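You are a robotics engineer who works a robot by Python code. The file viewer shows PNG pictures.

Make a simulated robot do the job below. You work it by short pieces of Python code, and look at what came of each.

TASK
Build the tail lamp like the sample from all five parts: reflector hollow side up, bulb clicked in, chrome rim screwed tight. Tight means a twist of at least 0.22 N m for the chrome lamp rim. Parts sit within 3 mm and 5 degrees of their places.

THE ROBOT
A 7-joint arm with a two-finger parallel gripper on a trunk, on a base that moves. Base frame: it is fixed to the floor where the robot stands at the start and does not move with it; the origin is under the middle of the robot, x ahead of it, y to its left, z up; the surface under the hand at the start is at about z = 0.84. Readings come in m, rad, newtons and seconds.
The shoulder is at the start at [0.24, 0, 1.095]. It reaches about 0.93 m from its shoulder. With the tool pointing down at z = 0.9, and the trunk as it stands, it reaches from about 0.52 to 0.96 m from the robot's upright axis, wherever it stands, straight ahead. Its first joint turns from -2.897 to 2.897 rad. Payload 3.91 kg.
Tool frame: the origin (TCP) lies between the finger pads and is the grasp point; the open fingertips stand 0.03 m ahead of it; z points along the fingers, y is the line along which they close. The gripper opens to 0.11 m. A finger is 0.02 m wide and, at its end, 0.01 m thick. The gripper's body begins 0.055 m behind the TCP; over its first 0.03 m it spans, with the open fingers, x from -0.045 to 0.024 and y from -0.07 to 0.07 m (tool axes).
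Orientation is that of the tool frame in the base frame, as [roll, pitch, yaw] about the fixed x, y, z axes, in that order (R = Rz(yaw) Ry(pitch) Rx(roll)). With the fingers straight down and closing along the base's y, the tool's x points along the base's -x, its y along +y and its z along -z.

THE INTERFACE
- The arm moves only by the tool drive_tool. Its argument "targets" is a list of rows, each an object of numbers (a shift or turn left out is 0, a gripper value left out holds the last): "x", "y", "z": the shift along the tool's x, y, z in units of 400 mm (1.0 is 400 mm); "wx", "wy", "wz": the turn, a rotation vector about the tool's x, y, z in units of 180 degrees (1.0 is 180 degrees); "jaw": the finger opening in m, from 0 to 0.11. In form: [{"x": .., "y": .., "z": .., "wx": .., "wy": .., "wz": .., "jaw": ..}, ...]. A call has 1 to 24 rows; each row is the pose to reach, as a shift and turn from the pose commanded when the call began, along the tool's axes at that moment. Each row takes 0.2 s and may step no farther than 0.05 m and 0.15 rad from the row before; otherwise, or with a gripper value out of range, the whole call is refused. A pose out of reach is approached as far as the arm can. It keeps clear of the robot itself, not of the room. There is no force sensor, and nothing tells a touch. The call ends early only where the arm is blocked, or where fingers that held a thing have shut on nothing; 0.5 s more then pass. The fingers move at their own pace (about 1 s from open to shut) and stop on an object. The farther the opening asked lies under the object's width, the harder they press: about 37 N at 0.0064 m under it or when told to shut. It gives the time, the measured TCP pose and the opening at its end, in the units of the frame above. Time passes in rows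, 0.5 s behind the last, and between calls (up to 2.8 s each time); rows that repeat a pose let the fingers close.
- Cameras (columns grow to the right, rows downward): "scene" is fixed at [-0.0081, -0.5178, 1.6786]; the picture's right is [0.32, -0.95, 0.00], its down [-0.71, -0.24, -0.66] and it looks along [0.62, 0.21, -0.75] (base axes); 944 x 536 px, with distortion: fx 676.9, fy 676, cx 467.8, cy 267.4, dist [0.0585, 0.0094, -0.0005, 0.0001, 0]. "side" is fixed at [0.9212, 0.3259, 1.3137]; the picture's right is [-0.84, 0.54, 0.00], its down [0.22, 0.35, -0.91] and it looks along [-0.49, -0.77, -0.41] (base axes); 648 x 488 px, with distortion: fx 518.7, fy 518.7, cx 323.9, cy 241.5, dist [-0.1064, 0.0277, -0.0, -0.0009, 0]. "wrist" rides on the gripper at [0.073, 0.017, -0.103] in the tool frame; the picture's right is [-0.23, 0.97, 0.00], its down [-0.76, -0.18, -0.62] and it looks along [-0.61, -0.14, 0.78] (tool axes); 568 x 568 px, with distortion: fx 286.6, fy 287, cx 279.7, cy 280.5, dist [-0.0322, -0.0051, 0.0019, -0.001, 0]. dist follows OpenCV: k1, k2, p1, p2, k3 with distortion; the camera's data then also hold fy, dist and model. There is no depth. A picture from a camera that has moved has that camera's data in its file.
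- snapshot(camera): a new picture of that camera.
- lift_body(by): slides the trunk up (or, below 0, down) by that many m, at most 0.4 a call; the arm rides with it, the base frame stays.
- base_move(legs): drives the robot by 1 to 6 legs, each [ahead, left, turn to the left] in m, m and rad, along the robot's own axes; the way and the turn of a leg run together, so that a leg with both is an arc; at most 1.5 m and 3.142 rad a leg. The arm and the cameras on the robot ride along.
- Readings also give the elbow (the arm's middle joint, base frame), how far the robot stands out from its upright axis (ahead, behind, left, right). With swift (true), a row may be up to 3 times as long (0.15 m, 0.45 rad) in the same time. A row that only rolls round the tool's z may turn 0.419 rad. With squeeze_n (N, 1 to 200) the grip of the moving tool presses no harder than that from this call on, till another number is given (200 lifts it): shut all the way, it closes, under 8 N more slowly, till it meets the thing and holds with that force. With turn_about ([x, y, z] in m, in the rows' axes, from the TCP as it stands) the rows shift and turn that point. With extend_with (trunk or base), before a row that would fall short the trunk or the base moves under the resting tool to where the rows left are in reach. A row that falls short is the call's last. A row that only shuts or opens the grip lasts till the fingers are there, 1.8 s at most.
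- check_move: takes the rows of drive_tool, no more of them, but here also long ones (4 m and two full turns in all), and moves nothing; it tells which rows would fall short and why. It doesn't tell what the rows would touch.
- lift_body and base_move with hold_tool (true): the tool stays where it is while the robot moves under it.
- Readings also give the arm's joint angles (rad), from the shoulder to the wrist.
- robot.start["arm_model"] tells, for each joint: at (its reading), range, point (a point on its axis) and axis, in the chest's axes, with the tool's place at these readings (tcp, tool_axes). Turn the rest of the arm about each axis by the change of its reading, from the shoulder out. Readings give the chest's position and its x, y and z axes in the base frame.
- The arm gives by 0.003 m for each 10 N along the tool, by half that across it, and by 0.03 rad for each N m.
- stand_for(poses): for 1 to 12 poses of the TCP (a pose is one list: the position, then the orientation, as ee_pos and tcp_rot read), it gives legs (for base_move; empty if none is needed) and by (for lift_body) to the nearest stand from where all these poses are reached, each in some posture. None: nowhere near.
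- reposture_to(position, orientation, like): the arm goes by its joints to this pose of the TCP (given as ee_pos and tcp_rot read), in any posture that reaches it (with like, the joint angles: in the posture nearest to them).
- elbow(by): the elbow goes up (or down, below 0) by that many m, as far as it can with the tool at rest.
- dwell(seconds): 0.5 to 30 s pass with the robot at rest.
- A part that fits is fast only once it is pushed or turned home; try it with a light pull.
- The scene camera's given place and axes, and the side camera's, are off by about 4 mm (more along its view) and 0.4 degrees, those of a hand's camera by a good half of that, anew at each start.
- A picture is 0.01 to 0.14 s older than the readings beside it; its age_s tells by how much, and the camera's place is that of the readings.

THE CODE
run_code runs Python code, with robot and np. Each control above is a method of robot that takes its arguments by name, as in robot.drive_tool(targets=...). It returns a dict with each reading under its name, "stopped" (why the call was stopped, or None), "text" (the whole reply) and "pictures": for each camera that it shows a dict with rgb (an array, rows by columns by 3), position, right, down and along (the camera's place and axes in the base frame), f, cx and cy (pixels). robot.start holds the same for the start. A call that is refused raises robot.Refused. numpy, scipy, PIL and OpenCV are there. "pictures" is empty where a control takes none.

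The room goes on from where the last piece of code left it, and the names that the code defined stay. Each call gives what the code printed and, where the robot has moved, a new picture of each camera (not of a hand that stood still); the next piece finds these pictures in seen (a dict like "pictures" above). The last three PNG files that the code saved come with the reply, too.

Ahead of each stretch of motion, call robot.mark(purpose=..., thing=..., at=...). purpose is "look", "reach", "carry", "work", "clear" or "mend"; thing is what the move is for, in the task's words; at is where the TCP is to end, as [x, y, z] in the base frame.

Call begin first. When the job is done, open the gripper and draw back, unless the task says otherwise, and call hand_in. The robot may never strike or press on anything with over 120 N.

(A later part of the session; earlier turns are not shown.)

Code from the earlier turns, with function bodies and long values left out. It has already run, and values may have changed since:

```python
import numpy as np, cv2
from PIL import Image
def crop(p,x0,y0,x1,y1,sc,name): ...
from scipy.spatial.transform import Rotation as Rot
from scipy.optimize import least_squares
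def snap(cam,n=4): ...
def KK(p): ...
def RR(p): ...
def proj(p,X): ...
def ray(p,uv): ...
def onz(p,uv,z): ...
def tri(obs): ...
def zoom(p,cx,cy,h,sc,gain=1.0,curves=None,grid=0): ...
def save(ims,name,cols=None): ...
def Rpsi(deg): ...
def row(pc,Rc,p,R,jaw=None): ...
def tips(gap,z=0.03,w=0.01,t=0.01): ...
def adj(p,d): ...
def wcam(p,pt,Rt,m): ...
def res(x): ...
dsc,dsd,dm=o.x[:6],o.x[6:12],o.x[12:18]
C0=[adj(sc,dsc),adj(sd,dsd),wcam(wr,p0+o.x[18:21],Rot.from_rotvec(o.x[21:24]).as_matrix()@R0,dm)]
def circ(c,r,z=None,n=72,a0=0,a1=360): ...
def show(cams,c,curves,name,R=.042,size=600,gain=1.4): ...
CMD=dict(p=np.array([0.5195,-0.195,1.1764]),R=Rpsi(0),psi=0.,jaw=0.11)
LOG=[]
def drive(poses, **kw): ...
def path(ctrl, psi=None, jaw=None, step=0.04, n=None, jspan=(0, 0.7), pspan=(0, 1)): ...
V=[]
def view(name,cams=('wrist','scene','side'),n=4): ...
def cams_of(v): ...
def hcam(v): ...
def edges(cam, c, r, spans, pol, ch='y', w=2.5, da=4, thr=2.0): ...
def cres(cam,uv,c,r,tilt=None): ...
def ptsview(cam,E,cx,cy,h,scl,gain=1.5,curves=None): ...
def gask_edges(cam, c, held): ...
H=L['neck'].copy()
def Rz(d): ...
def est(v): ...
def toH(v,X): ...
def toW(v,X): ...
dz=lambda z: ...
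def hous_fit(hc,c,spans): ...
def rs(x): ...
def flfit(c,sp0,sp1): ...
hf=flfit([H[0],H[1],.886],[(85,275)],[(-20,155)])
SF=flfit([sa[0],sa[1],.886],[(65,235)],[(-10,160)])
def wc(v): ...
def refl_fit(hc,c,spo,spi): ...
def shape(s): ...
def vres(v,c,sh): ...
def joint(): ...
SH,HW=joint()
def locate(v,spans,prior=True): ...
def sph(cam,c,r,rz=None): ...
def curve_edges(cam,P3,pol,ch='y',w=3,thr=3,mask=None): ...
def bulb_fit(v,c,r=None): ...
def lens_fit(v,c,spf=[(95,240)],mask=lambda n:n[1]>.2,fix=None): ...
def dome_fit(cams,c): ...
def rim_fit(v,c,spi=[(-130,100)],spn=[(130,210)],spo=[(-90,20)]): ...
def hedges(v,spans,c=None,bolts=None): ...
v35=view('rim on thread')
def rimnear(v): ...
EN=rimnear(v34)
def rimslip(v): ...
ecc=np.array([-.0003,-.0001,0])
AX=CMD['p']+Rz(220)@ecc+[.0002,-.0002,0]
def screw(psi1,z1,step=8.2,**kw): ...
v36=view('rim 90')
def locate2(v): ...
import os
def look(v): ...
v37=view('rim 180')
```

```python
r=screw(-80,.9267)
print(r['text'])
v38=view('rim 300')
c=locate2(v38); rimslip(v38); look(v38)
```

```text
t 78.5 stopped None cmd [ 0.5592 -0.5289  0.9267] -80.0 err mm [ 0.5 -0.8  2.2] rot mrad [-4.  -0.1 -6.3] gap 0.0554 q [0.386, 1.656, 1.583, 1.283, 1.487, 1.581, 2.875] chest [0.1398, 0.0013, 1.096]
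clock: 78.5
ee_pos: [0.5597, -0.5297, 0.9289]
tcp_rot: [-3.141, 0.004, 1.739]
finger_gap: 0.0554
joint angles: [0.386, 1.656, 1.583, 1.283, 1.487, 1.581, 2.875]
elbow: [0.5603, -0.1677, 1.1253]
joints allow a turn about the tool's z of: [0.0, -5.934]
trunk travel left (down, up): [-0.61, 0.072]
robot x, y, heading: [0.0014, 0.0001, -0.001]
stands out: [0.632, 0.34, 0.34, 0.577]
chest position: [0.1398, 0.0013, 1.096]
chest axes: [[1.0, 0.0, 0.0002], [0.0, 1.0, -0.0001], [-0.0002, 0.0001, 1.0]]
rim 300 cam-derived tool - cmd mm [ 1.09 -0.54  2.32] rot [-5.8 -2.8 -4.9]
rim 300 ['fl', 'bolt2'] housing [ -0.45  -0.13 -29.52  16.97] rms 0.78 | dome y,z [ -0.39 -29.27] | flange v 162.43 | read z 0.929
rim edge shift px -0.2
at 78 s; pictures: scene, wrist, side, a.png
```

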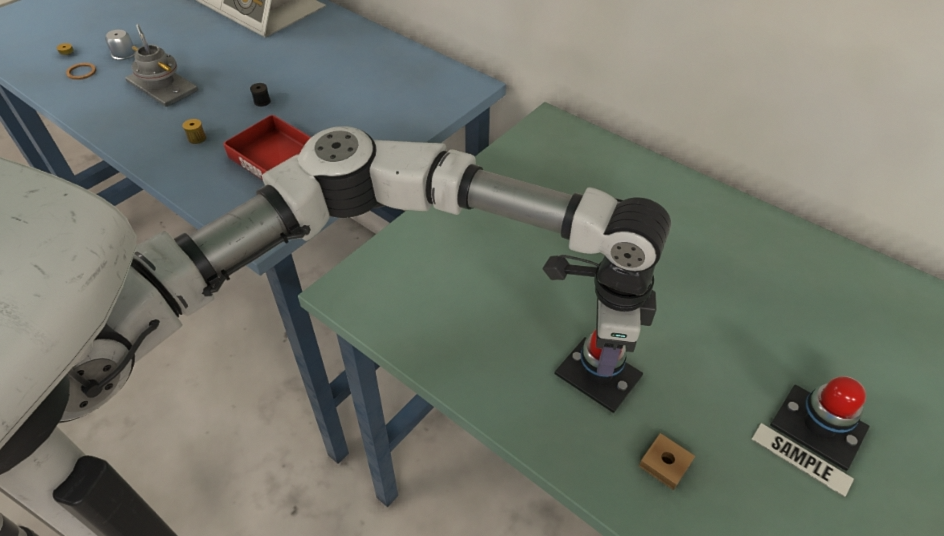

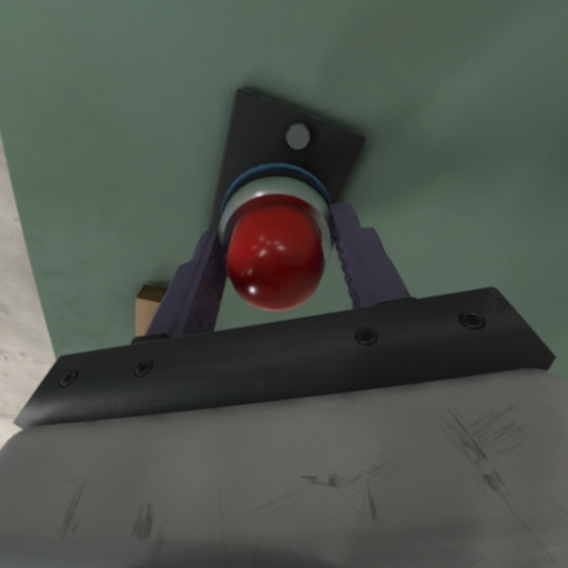

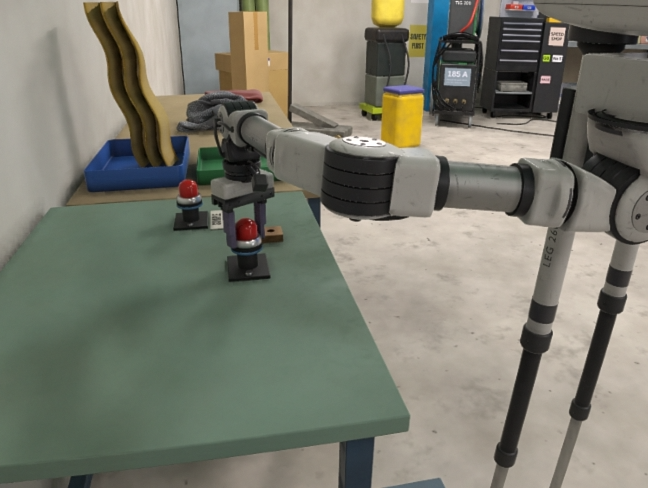

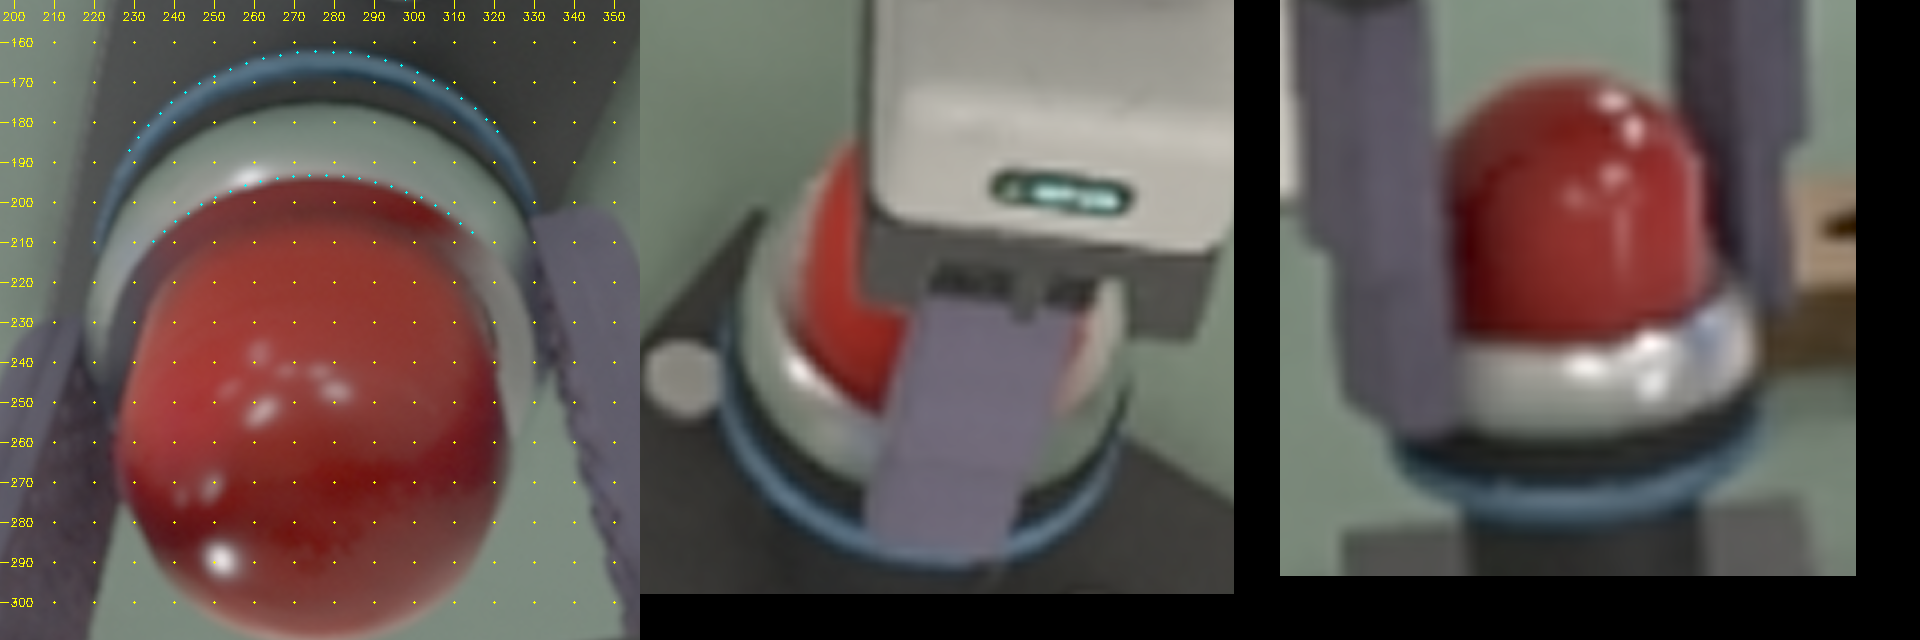

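```python
def roll(psi1,step=22.,ease=True,pre=None,post=None,**kw):
    d=psi1-CMD['psi']; n=int(np.ceil(abs(d)/step))
    w=np.r_[.5,np.ones(max(n-1,0)),.5] if ease else np.ones(n)
    an=d*np.cumsum(w)/w.sum(); rows=[dict(wz=float(-a/180)) for a in an]
    if post is not None: rows.append(dict(wz=rows[-1]['wz'],jaw=post)); CMD['jaw']=post
    t=robot.check_move(targets=rows)['text']; assert t.startswith('every'),t
    r=robot.drive_tool(targets=rows,**kw); CMD.update(psi=psi1,R=Rpsi(psi1))
    e=np.array(r['ee_pos'])-CMD['p']; w=Rot.from_matrix(Rot.from_euler('xyz',r['tcp_rot']).as_matrix()@CMD['R'].T).as_rotvec()
    print('t',r['clock'],'stopped',r['stopped'],'psi',psi1,'err mm',(e*1e3).round(1),'rot mrad',(w*1e3).round(1),'gap',r['finger_gap'],'q',r['joint angles'])
    LOG.append((dict(CMD),r)); return r
q=np.r_[AX[:2]+[.0001,0],.9295]
r=drive([(q,-80,.068)])
r=roll(245)
v39=view('wound back')
locate2(v39); look(v39)
```

```text
t 79.2 stopped None cmd [ 0.5591 -0.5286  0.9295] -80 err mm [ 0.2 -1.1  0.2] rot mrad [-3.5 -3.2  0.7] gap 0.0676 q [0.382, 1.66, 1.581, 1.286, 1.485, 1.583, 2.869] chest [0.14, 0.0011, 1.096]
t 82.9 stopped None psi 245 err mm [ 0.1 -0.  -0.1] rot mrad [-3.7 -3.3  4.5] gap 0.0676 q [0.408, 1.831, 1.819, 1.283, 1.251, 1.412, -2.773]
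wound back cam-derived tool - cmd mm [ 0.96  0.04 -0.86] rot [-3.5 -3.6  2.8]
wound back ['fl', 'bolt2'] housing [  0.21  -0.73 -30.45  -0.97] rms 0.61 | dome y,z [ -0.85 -28.52] | flange v 163.39 | read z 0.929
at 83 s; pictures: scene, wrist, side, a.png
```

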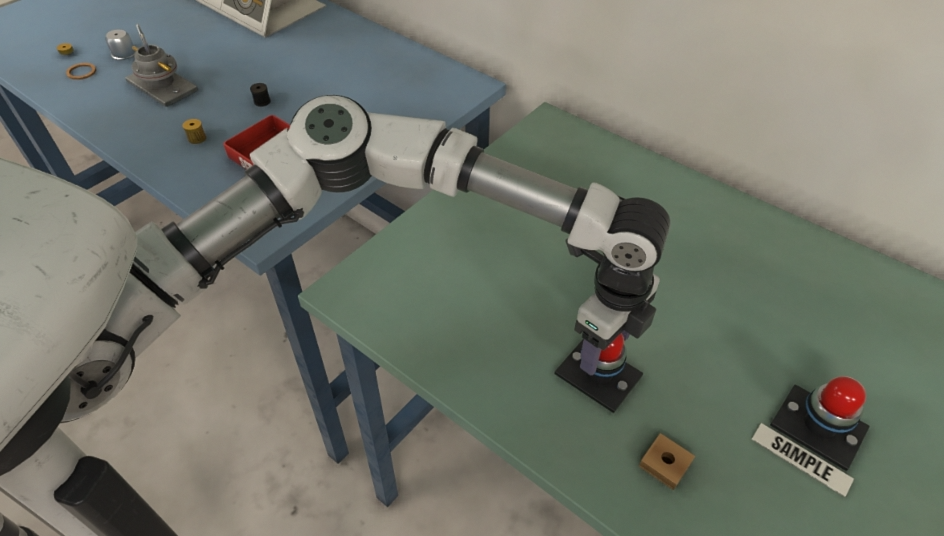

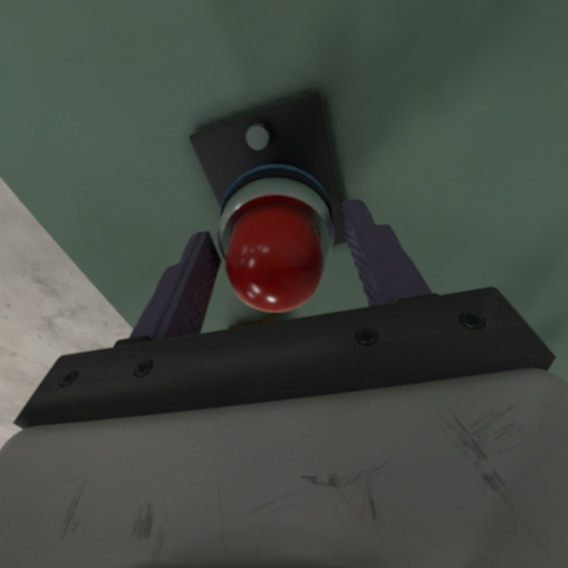

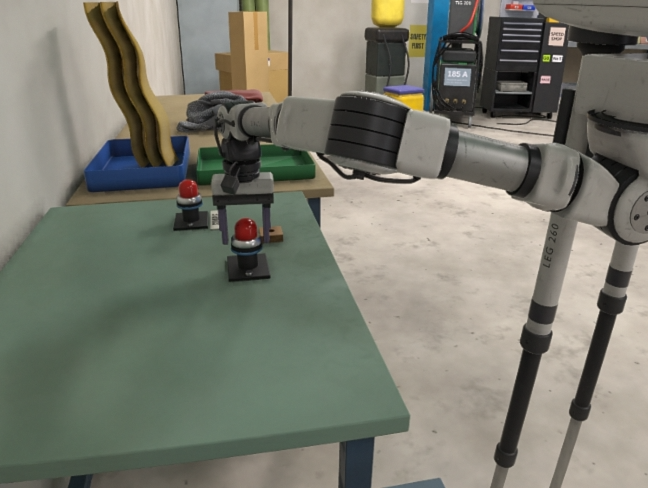

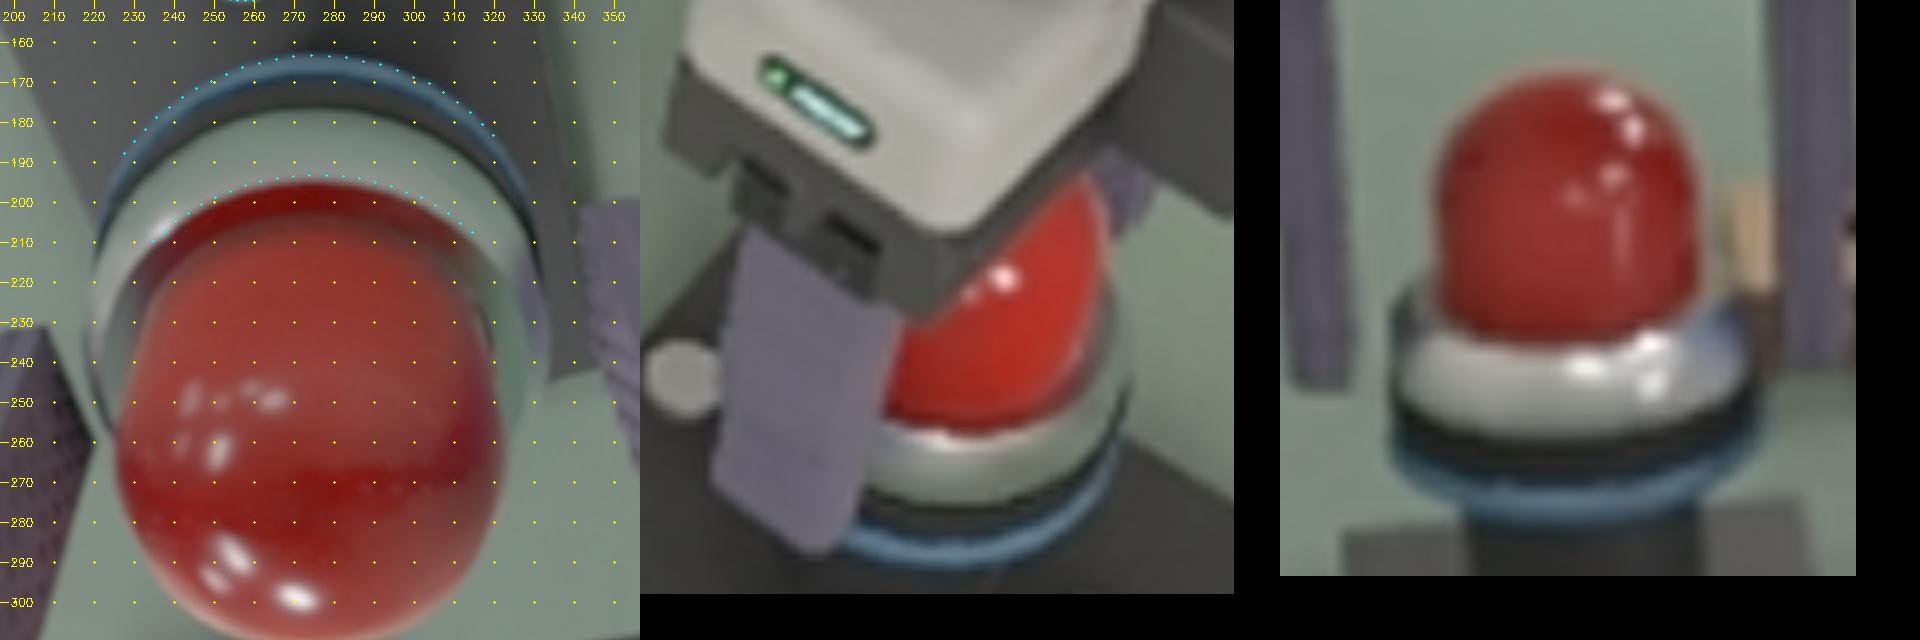

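```python
def rimz(cam,ax,z0,sp=(50,100)):
    out=[]
    for r_,dz_,pol,ch in((.026,0,1,'g'),(.0283,-.012,-1,'g')):
        z=z0+dz_
        for w in(2.5,1.2):
            e=edges(cam,[ax[0],ax[1],z],r_,[sp],pol,ch,w=w,da=3); z=least_squares(lambda x:cres(cam,e,[ax[0],ax[1],x[0]],r_),[z],x_scale=.001).x[0]
        out.append(round((z-ax[2])*1e3,2))
    return out
for v in(v35,v37,v38,v39): print(v['name'],rimz(adj(v['side'],dsd),hf,.910),rimz(adj(v['scene'],dsc),hf,.910,(180,230)) if v is not v38 else '')
print('sample',rimz(C0[1],SF,.908),rimz(C0[0],SF,.908,(130,200)))
```

```text
rim on thread [np.float64(28.56), np.float64(14.74)] [np.float64(29.8), np.float64(14.86)]
rim 180 [np.float64(27.9), np.float64(14.22)] [np.float64(29.2), np.float64(14.08)]
rim 300 [np.float64(27.28), np.float64(14.13)] 
wound back [np.float64(27.27), np.float64(14.12)] [np.float64(28.46), np.float64(13.73)]
sample [np.float64(26.17), np.float64(13.61)] [np.float64(26.79), np.float64(12.23)]
at 83 s; pictures: none, as the robot has not moved
```

```python
q=CMD['p']+Rz(245)@np.array([.0003,-.0004,0]); q[2]=.9296
r=drive([(q,245,0.0)],squeeze_n=14)
v40=view('regrip',cams=('wrist',),n=3); c=locate2(v40); EN=rimnear(v40)
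ecc=np.array([0.,0,0]); AX=np.array([.5590,-.5285,0])
r=screw(65,.9278,step=8.3)
v41=view('rim 480')
locate2(v41); rimslip(v41); look(v41); print(rimz(adj(v41['side'],dsd),hf,.910))
```

```text
t 84.6 stopped None cmd [ 0.5586 -0.5287  0.9296] 245 err mm [0.1 0.5 0.3] rot mrad [-4.6 -5.1  4.5] gap 0.0564 q [0.403, 1.819, 1.799, 1.288, 1.271, 1.424, -2.78] chest [0.14, 0.0006, 1.0944]
regrip cam-derived tool - cmd mm [-0.17 -1.78 -0.14] rot [-6.2 -6.7  3.8]
regrip ['fl', 'bolt2'] housing [  0.57  -0.19 -31.83   1.54] rms 0.63 | dome y,z [ -0.1  -29.24] | flange v 163.22 | read z 0.9297
t 89.6 stopped None cmd [ 0.559  -0.5285  0.9278] 65.0 err mm [-0.3 -0.3  1.5] rot mrad [-3.4 -0.2 -3.9] gap 0.0555 q [0.389, 1.703, 1.642, 1.281, 1.422, 1.538, 0.347] chest [0.14, 0.0006, 1.0944]
rim 480 cam-derived tool - cmd mm [ 0.45 -0.1  -0.15] rot [-0.1  3.1 -3.6]
rim 480 ['fl', 'bolt'] housing [  0.62   0.01 -28.27   6.9 ] rms 0.9 | dome y,z [  0.42 -28.59] | flange v 165.25 | read z 0.9285
rim edge shift px -0.7
[np.float64(26.5), np.float64(13.61)]
at 90 s; pictures: scene, wrist, side, a.png
```

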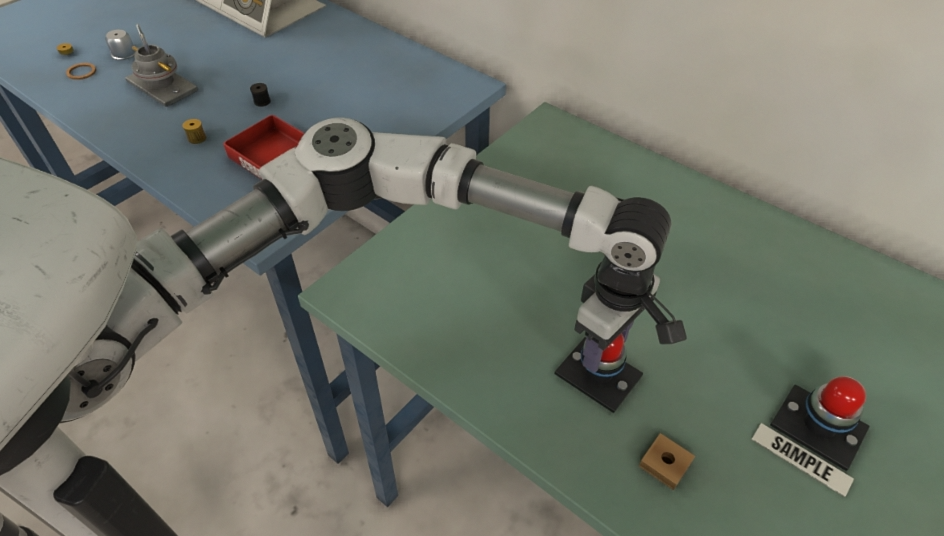

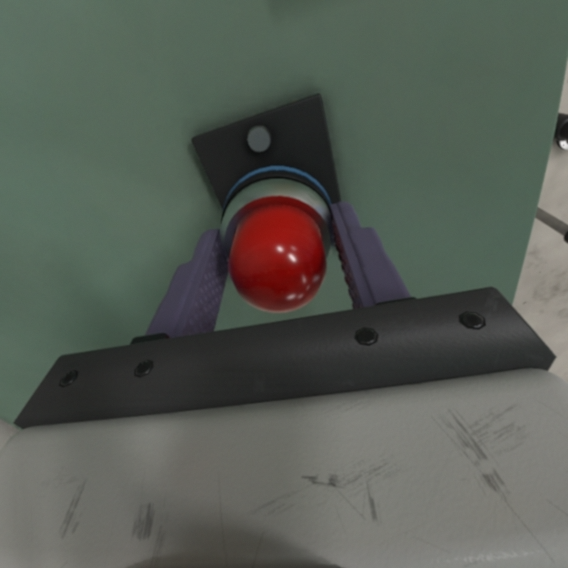

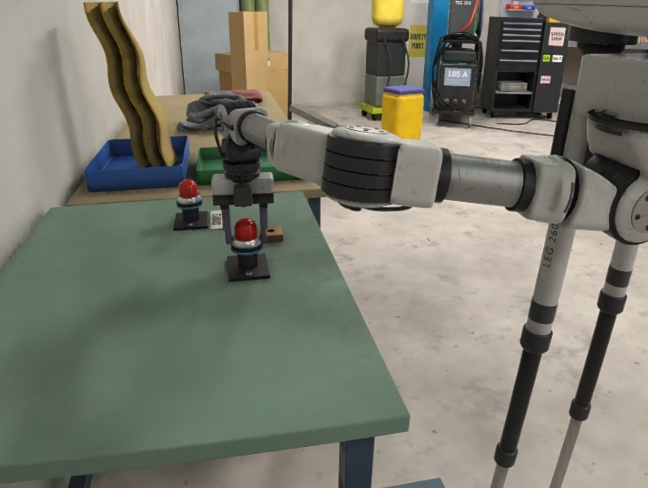

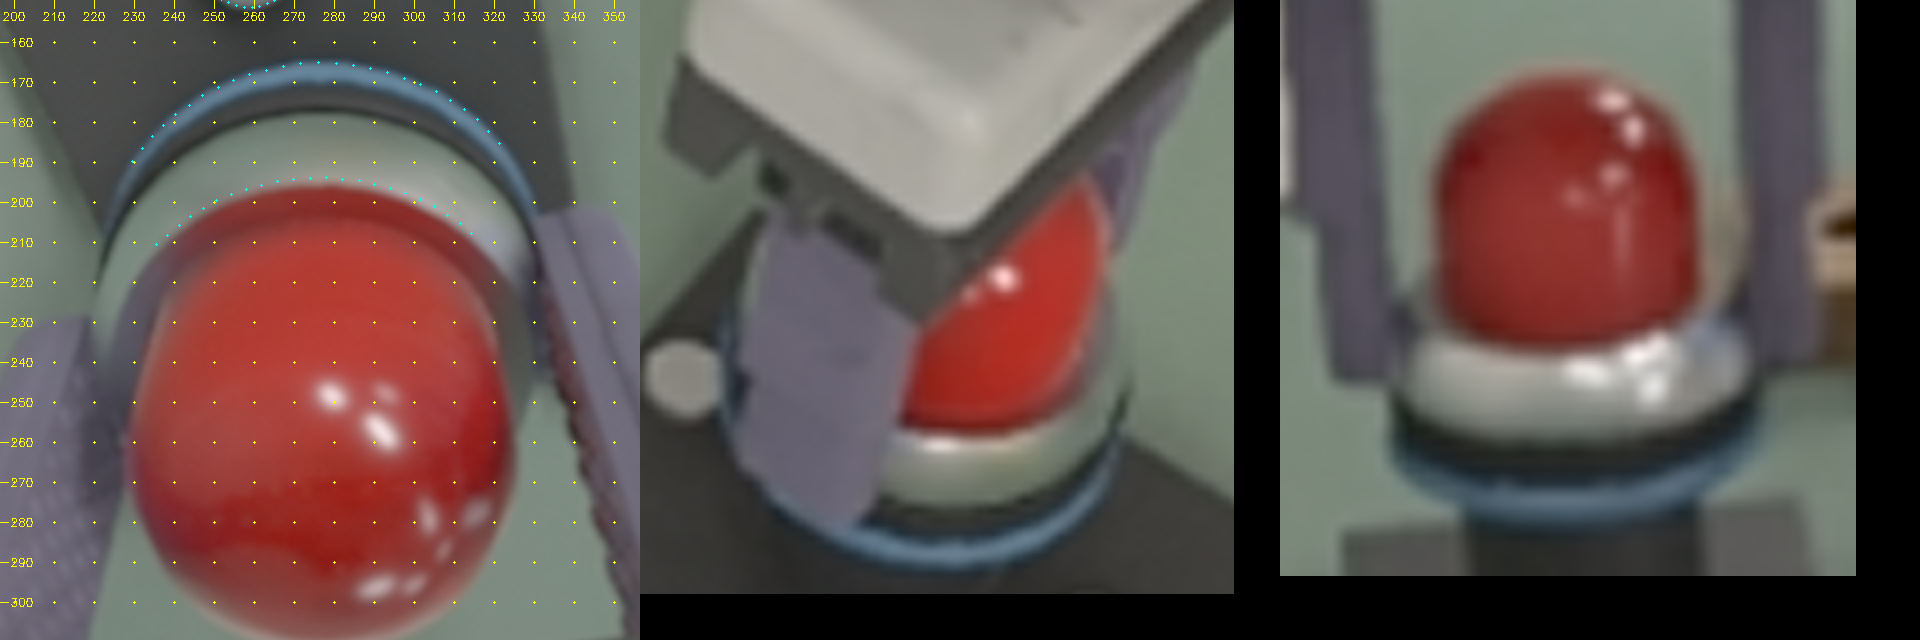

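```python
def lag(r): return Rot.from_matrix(Rot.from_euler('xyz',r['tcp_rot']).as_matrix()@CMD['R'].T).as_rotvec()[2]
for a,z in((16,.9277),(-33,.9275),(-82,.9273)):
    r=screw(a,z)
    v42=view('rim %d'%a,n=3); print(rimz(adj(v42['side'],dsd),hf,.910,(35,70) if a==16 else (85,110) if a<-60 else (15,35)))
    if lag(r)>.007 or r['stopped']: break
locate2(v42); look(v42)
```

```text
t 91.2 stopped None cmd [ 0.559  -0.5285  0.9277] 16.0 err mm [-0.6  0.  -0.3] rot mrad [-2.9  4.4  3.3] gap 0.0555 q [0.386, 1.682, 1.616, 1.285, 1.447, 1.557, 1.192] chest [0.14, 0.0005, 1.0945]
rim 16 cam-derived tool - cmd mm [-1.33 -0.26  1.15] rot [-1.8  4.6  3.2]
[np.float64(26.26), np.float64(13.14)]
t 92.7 stopped None cmd [ 0.559  -0.5285  0.9275] -33.0 err mm [-0.4  0.5 -0.3] rot mrad [-0.5  3.9  1.4] gap 0.0556 q [0.386, 1.667, 1.595, 1.283, 1.468, 1.574, 2.049] chest [0.14, 0.0006, 1.0944]
rim -33 cam-derived tool - cmd mm [-0.23  0.06  0.01] rot [0.5 3.  0.4]
[np.float64(26.52), np.float64(12.16)]
t 94.2 stopped None cmd [ 0.559  -0.5285  0.9273] -82.0 err mm [-0.8  0.1  0.2] rot mrad [-1.6  4.4 -1.4] gap 0.0556 q [0.382, 1.655, 1.578, 1.286, 1.485, 1.585, 2.904] chest [0.1401, 0.0004, 1.0944]
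rim -82 cam-derived tool - cmd mm [ 0.86 -0.69  0.38] rot [-2.3  0.7 -1.2]
[np.float64(26.45), np.float64(12.36)]
rim -82 ['fl', 'bolt2'] housing [  0.88  -0.1  -28.47  21.13] rms 0.77 | dome y,z [ -0.26 -27.76] | flange v 165.88 | read z 0.9276
at 94 s; pictures: scene, wrist, side, a.png
```

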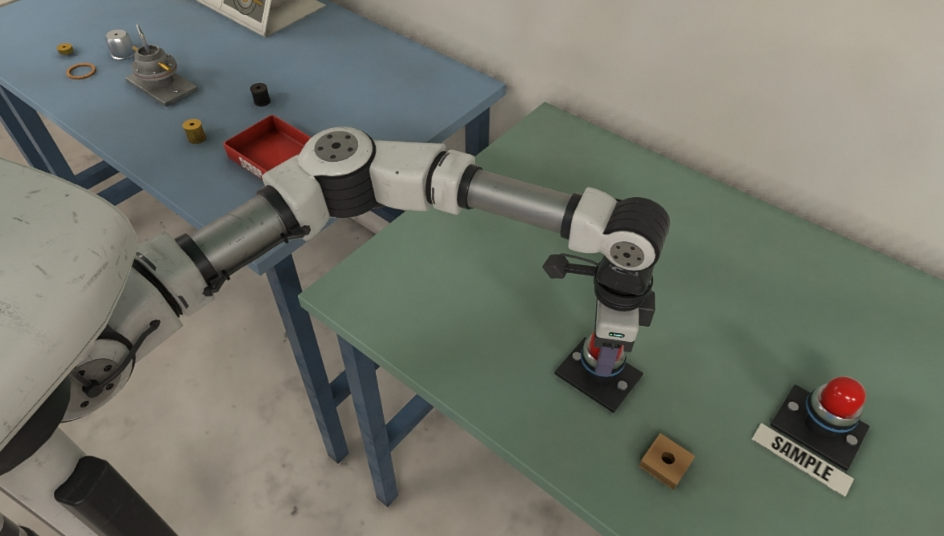

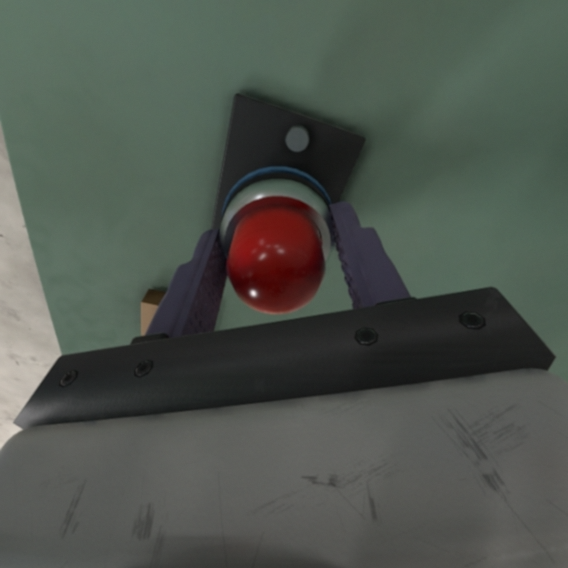

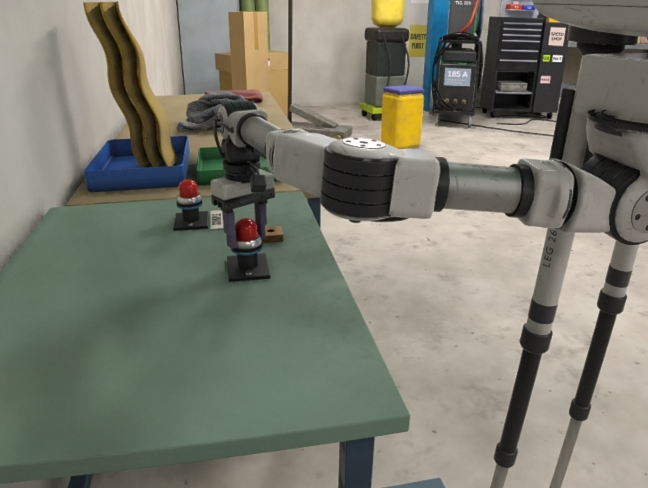

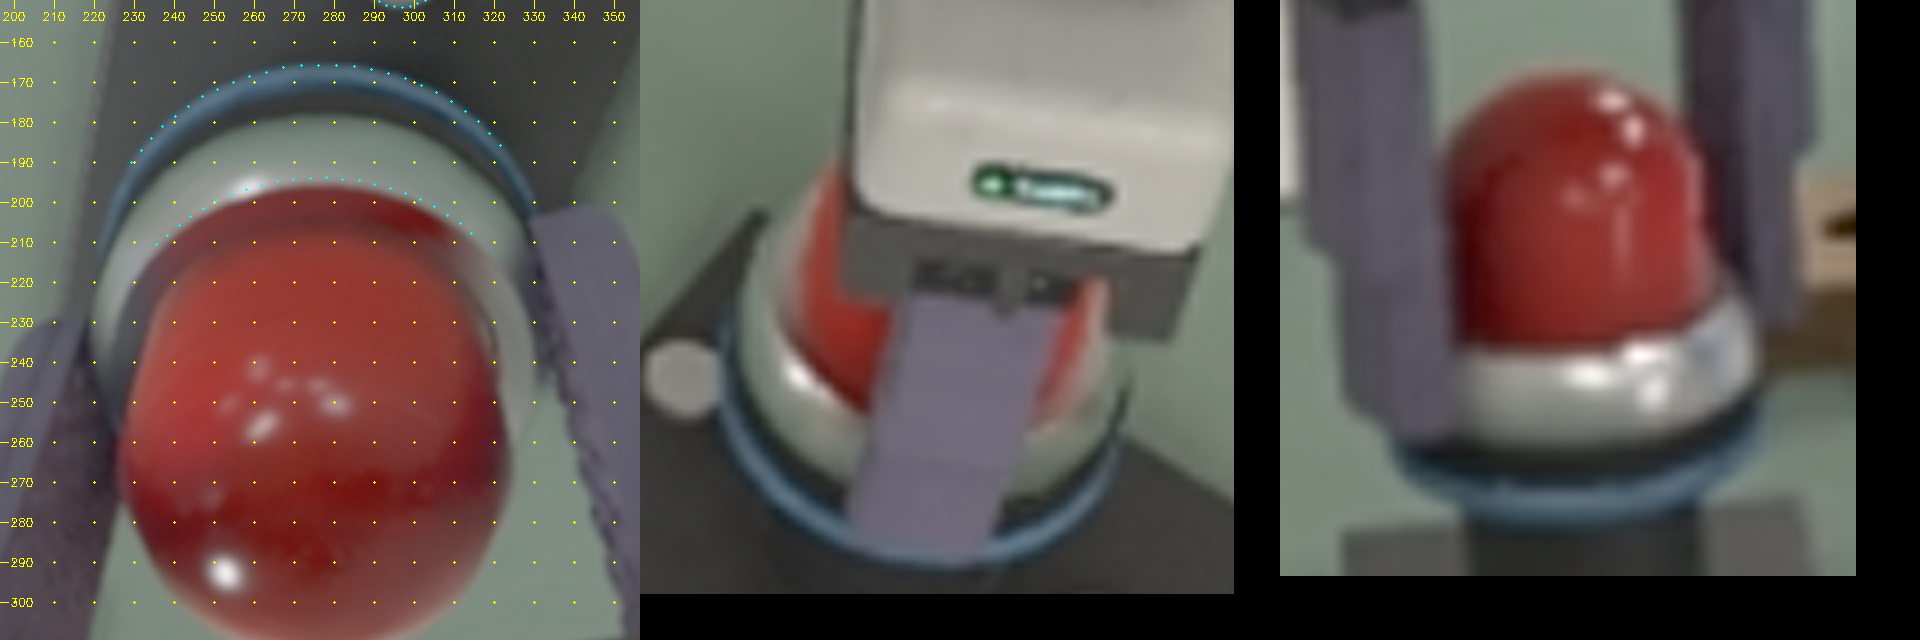

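```python
for v in [v35,v37,v38,v39,v41]+V[-3:]:
    try: print(v['name'],[[float(a) for a in rimz(adj(v['side'],dsd),hf,.9095,sp)] for sp in((45,75),(60,85))],[float(a) for a in rimz(adj(v['scene'],dsc),hf,.910,(125,150))])
    except Exception as e: print(v['name'],'x')
ims=[zoom(v['side'],247,244,12,16,1.3) for v in [v38,v39,v41]+V[-3:]]
save(ims,'a.png',3)
```

```text
rim on thread [[28.14, 14.87], [28.28, 14.79]] [31.3, 11.97]
rim 180 [[27.69, 14.32], [27.59, 14.21]] [29.28, 12.26]
rim 300 [[27.18, 14.11], [26.85, 14.02]] [28.45, 12.93]
wound back x
rim 480 x
rim 16 [[26.15, 13.14], [26.18, 13.18]] [27.67, 12.13]
rim -33 [[25.35, 9.91], [26.29, 10.65]] [27.27, 11.61]
rim -82 [[25.98, 12.51], [25.95, 12.51]] [27.14, 11.49]
at 94 s; pictures: a.png
```

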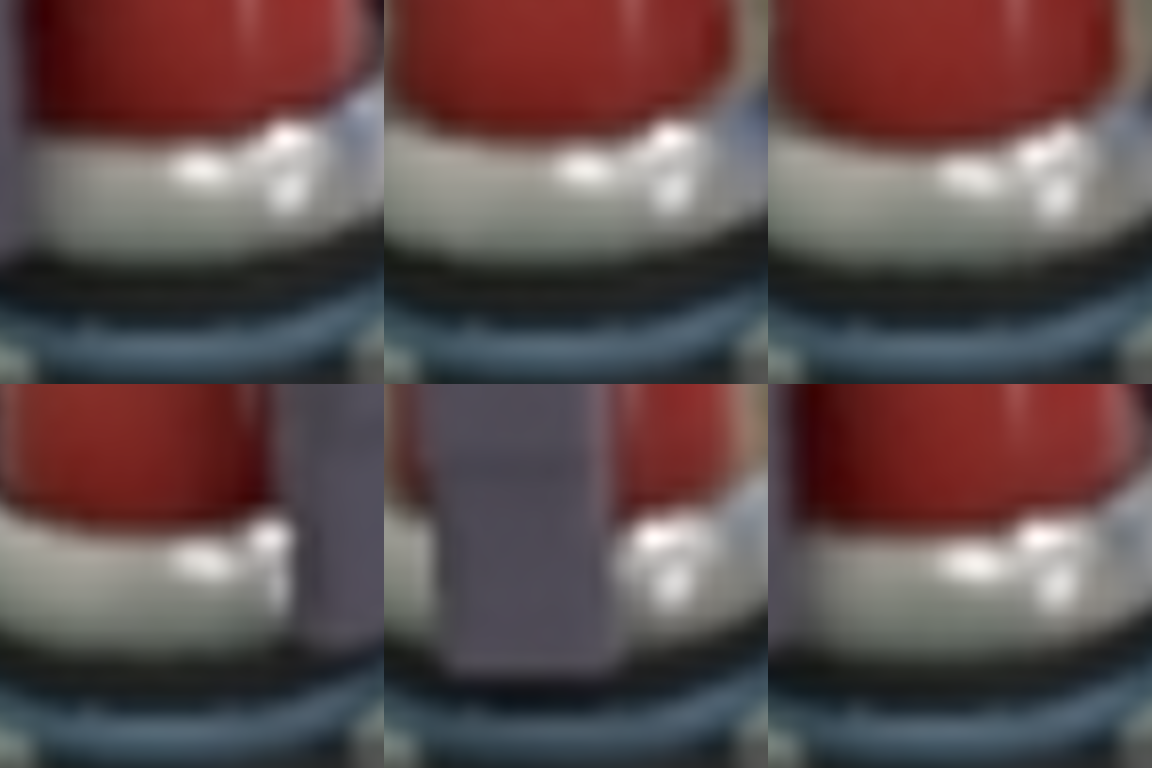

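```python
q=np.array([.5588,-.5286,.9283])
r=drive([(q,-82,.068)])
r=roll(220)
v43=view('wound back 2')
locate2(v43); print(rimz(adj(v43['side'],dsd),hf,.909),rimz(adj(v43['scene'],dsc),hf,.909,(180,230)))
r=drive([(q,220,0.0)],squeeze_n=14)
v44=view('regrip 2',n=3); locate2(v44); EN=rimnear(v44)
print(rimz(adj(v44['side'],dsd),hf,.909),rimz(adj(v44['scene'],dsc),hf,.909,(180,230)))
AX=np.array([.5589,-.5286,0])
for a,z in((171,.9277),(122,.9273)):
    r=screw(a,z)
    v45=view('rim3 %d'%a,n=3); locate2(v45); rimslip(v45)
    if lag(r)>.008 or r['stopped']: break
look(v45)
```

```text
t 94.9 stopped None cmd [ 0.5588 -0.5286  0.9283] -82 err mm [0.9 1.2 1.7] rot mrad [-2.6  4.3 -2.4] gap 0.0676 q [0.379, 1.656, 1.578, 1.292, 1.485, 1.587, 2.904] chest [0.14, 0.0006, 1.0944]
t 98.4 stopped None psi 220 err mm [ 0.2 -2.6  0.1] rot mrad [-7.  -1.9  2.9] gap 0.0676 q [0.4, 1.794, 1.768, 1.283, 1.299, 1.445, -2.346]
wound back 2 cam-derived tool - cmd mm [ 1.05 -1.28  1.87] rot [-8.  -3.1  2.3]
wound back 2 ['fl', 'bolt2'] housing [ -0.12  -0.91 -31.13  -5.17] rms 0.49 | dome y,z [ -0.93 -29.61] | flange v 162.57 | read z 0.9293
[np.float64(26.17), np.float64(12.47)] [np.float64(27.3), np.float64(12.72)]
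t 100.1 stopped None cmd [ 0.5588 -0.5286  0.9283] 220 err mm [-1.1 -1.7  0.6] rot mrad [0.1 4.  0.9] gap 0.0558 q [0.405, 1.792, 1.77, 1.276, 1.295, 1.452, -2.34] chest [0.1398, 0.0008, 1.0946]
regrip 2 cam-derived tool - cmd mm [-1.24 -1.04  0.74] rot [-0.8  3.2  1. ]
regrip 2 ['fl', 'bolt2'] housing [ -0.54  -0.26 -31.32  -7.25] rms 0.45 | dome y,z [ -0.58 -29.99] | flange v 161.31 | read z 0.929
[np.float64(26.16), np.float64(12.45)] [np.float64(27.3), np.float64(12.76)]
t 102.2 stopped None cmd [ 0.5589 -0.5286  0.9277] 171.0 err mm [-1.9 -0.8  0.7] rot mrad [ 3.9  1.4 -1.9] gap 0.0558 q [0.398, 1.759, 1.723, 1.281, 1.344, 1.487, -1.494] chest [0.1398, 0.0007, 1.0946]
rim3 171 cam-derived tool - cmd mm [-0.17 -1.2   1.95] rot [1.  3.1 0.1]
rim3 171 ['fl'] housing [ -0.58  -0.21 -30.49   0.  ] rms 0.46 | dome y,z [ -0.22 -29.56] | flange v 161.59 | read z 0.929
rim edge shift px -0.4
t 103.8 stopped None cmd [ 0.5589 -0.5286  0.9273] 122.0 err mm [ 1.4 -1.9  1.1] rot mrad [2.3 1.9 9.3] gap 0.0562 q [0.393, 1.73, 1.682, 1.278, 1.384, 1.515, -0.653] chest [0.14, 0.0006, 1.0946]
rim3 122 cam-derived tool - cmd mm [0.93 0.02 0.89] rot [3.3 2.4 9.4]
rim3 122 ['fl', 'bolt'] housing [  0.53  -0.16 -29.56  32.45] rms 0.59 | dome y,z [  0.51 -28.26] | flange v 164.42 | read z 0.9283
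rim edge shift px -2.7
at 104 s; pictures: scene, wrist, side, a.png
```

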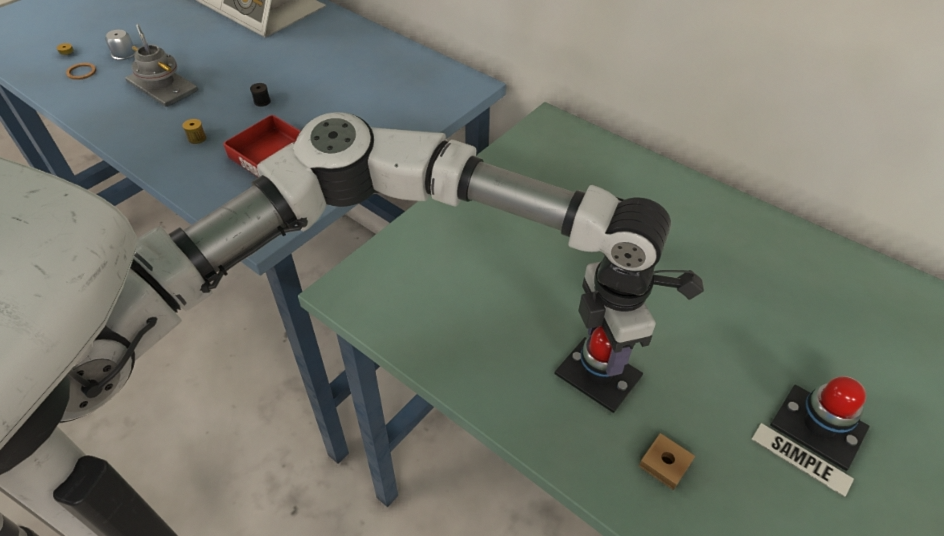

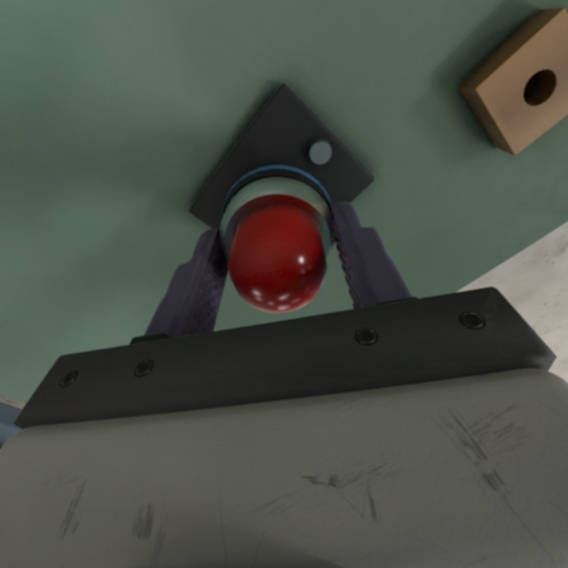

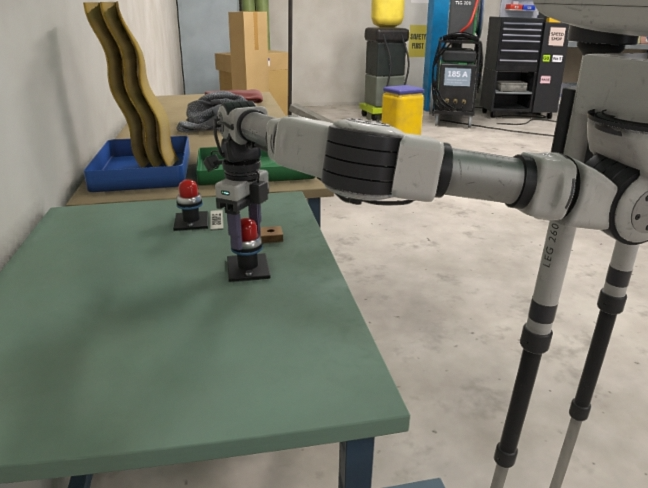

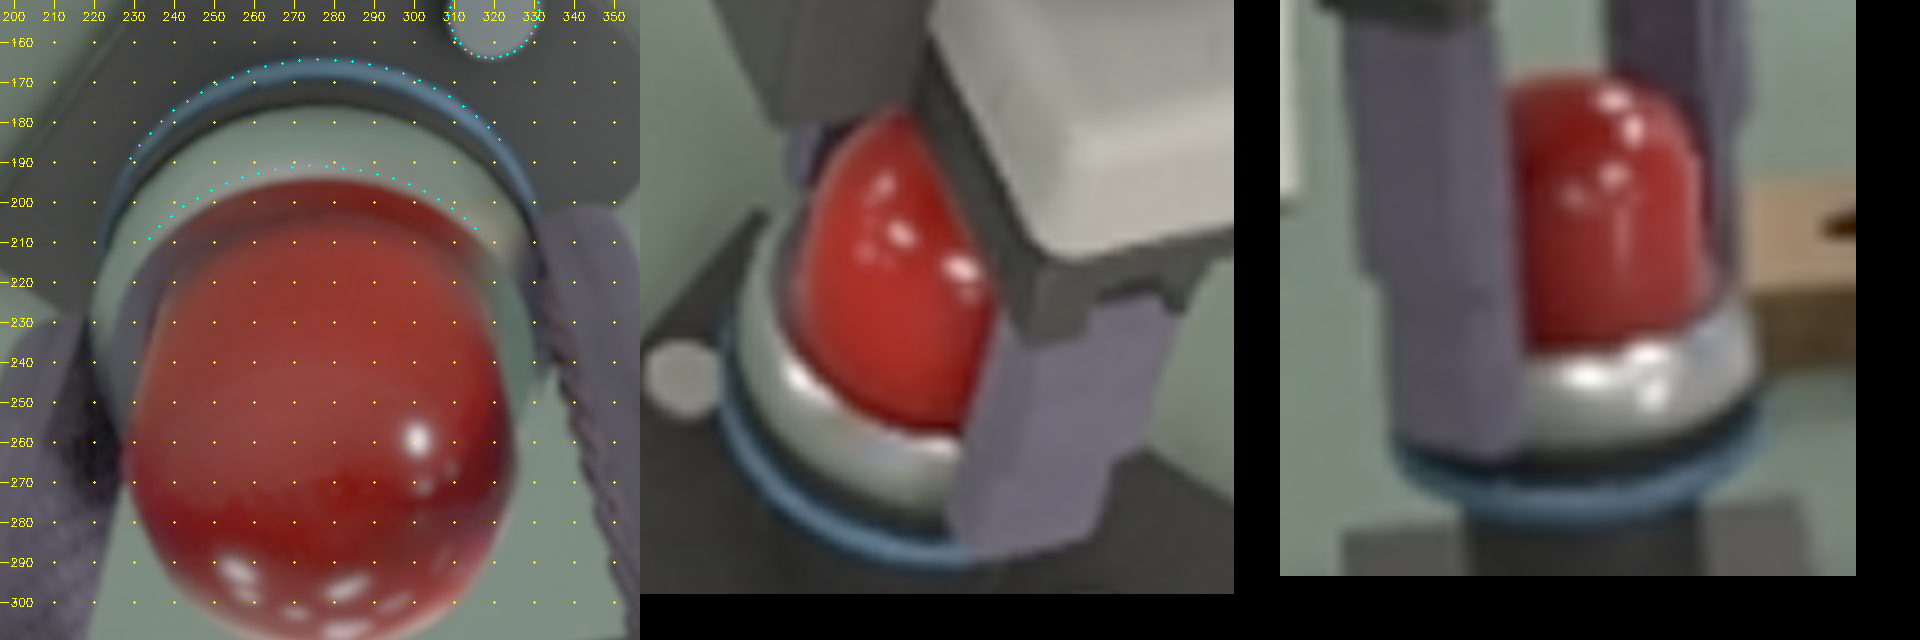

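```python
q=CMD['p'].copy(); q[2]=.928
r=drive([(q,122,0.0),(q,120.5,None),(q,119,None),(q,117.5,None),(q,116,None)],squeeze_n=23)
v46=view('snug',n=4); locate2(v46); rimslip(v46); look(v46)
print('torque',lag(r)/.03)
for v in (v44,v45,v46): print(v['name'],rimz(adj(v['side'],dsd),hf,.909,(65,100)),rimz(adj(v['scene'],dsc),hf,.909,(160,185)))
```

```text
t 105.0 stopped None cmd [ 0.5589 -0.5286  0.928 ] 116 err mm [ 1.3 -1.9  0.4] rot mrad [ 1.2 -0.1 18. ] gap 0.0556 q [0.393, 1.728, 1.677, 1.279, 1.389, 1.517, -0.559] chest [0.1401, 0.0007, 1.0946]
snug cam-derived tool - cmd mm [-0.21 -0.91  1.16] rot [ 0.3  1.9 17.7]
snug ['fl', 'bolt'] housing [  0.65  -0.26 -29.92  26.81] rms 0.62 | dome y,z [  0.43 -28.23] | flange v 164.47 | read z 0.9288
rim edge shift px -2.9
torque 0.600347430716323
regrip 2 [np.float64(26.17), np.float64(12.39)] [np.float64(26.87), np.float64(12.55)]
rim3 122 [np.float64(25.8), np.float64(12.2)] [np.float64(26.58), np.float64(12.14)]
snug [np.float64(25.8), np.float64(12.21)] [np.float64(26.61), np.float64(12.14)]
at 105 s; pictures: scene, wrist, side, a.png
```

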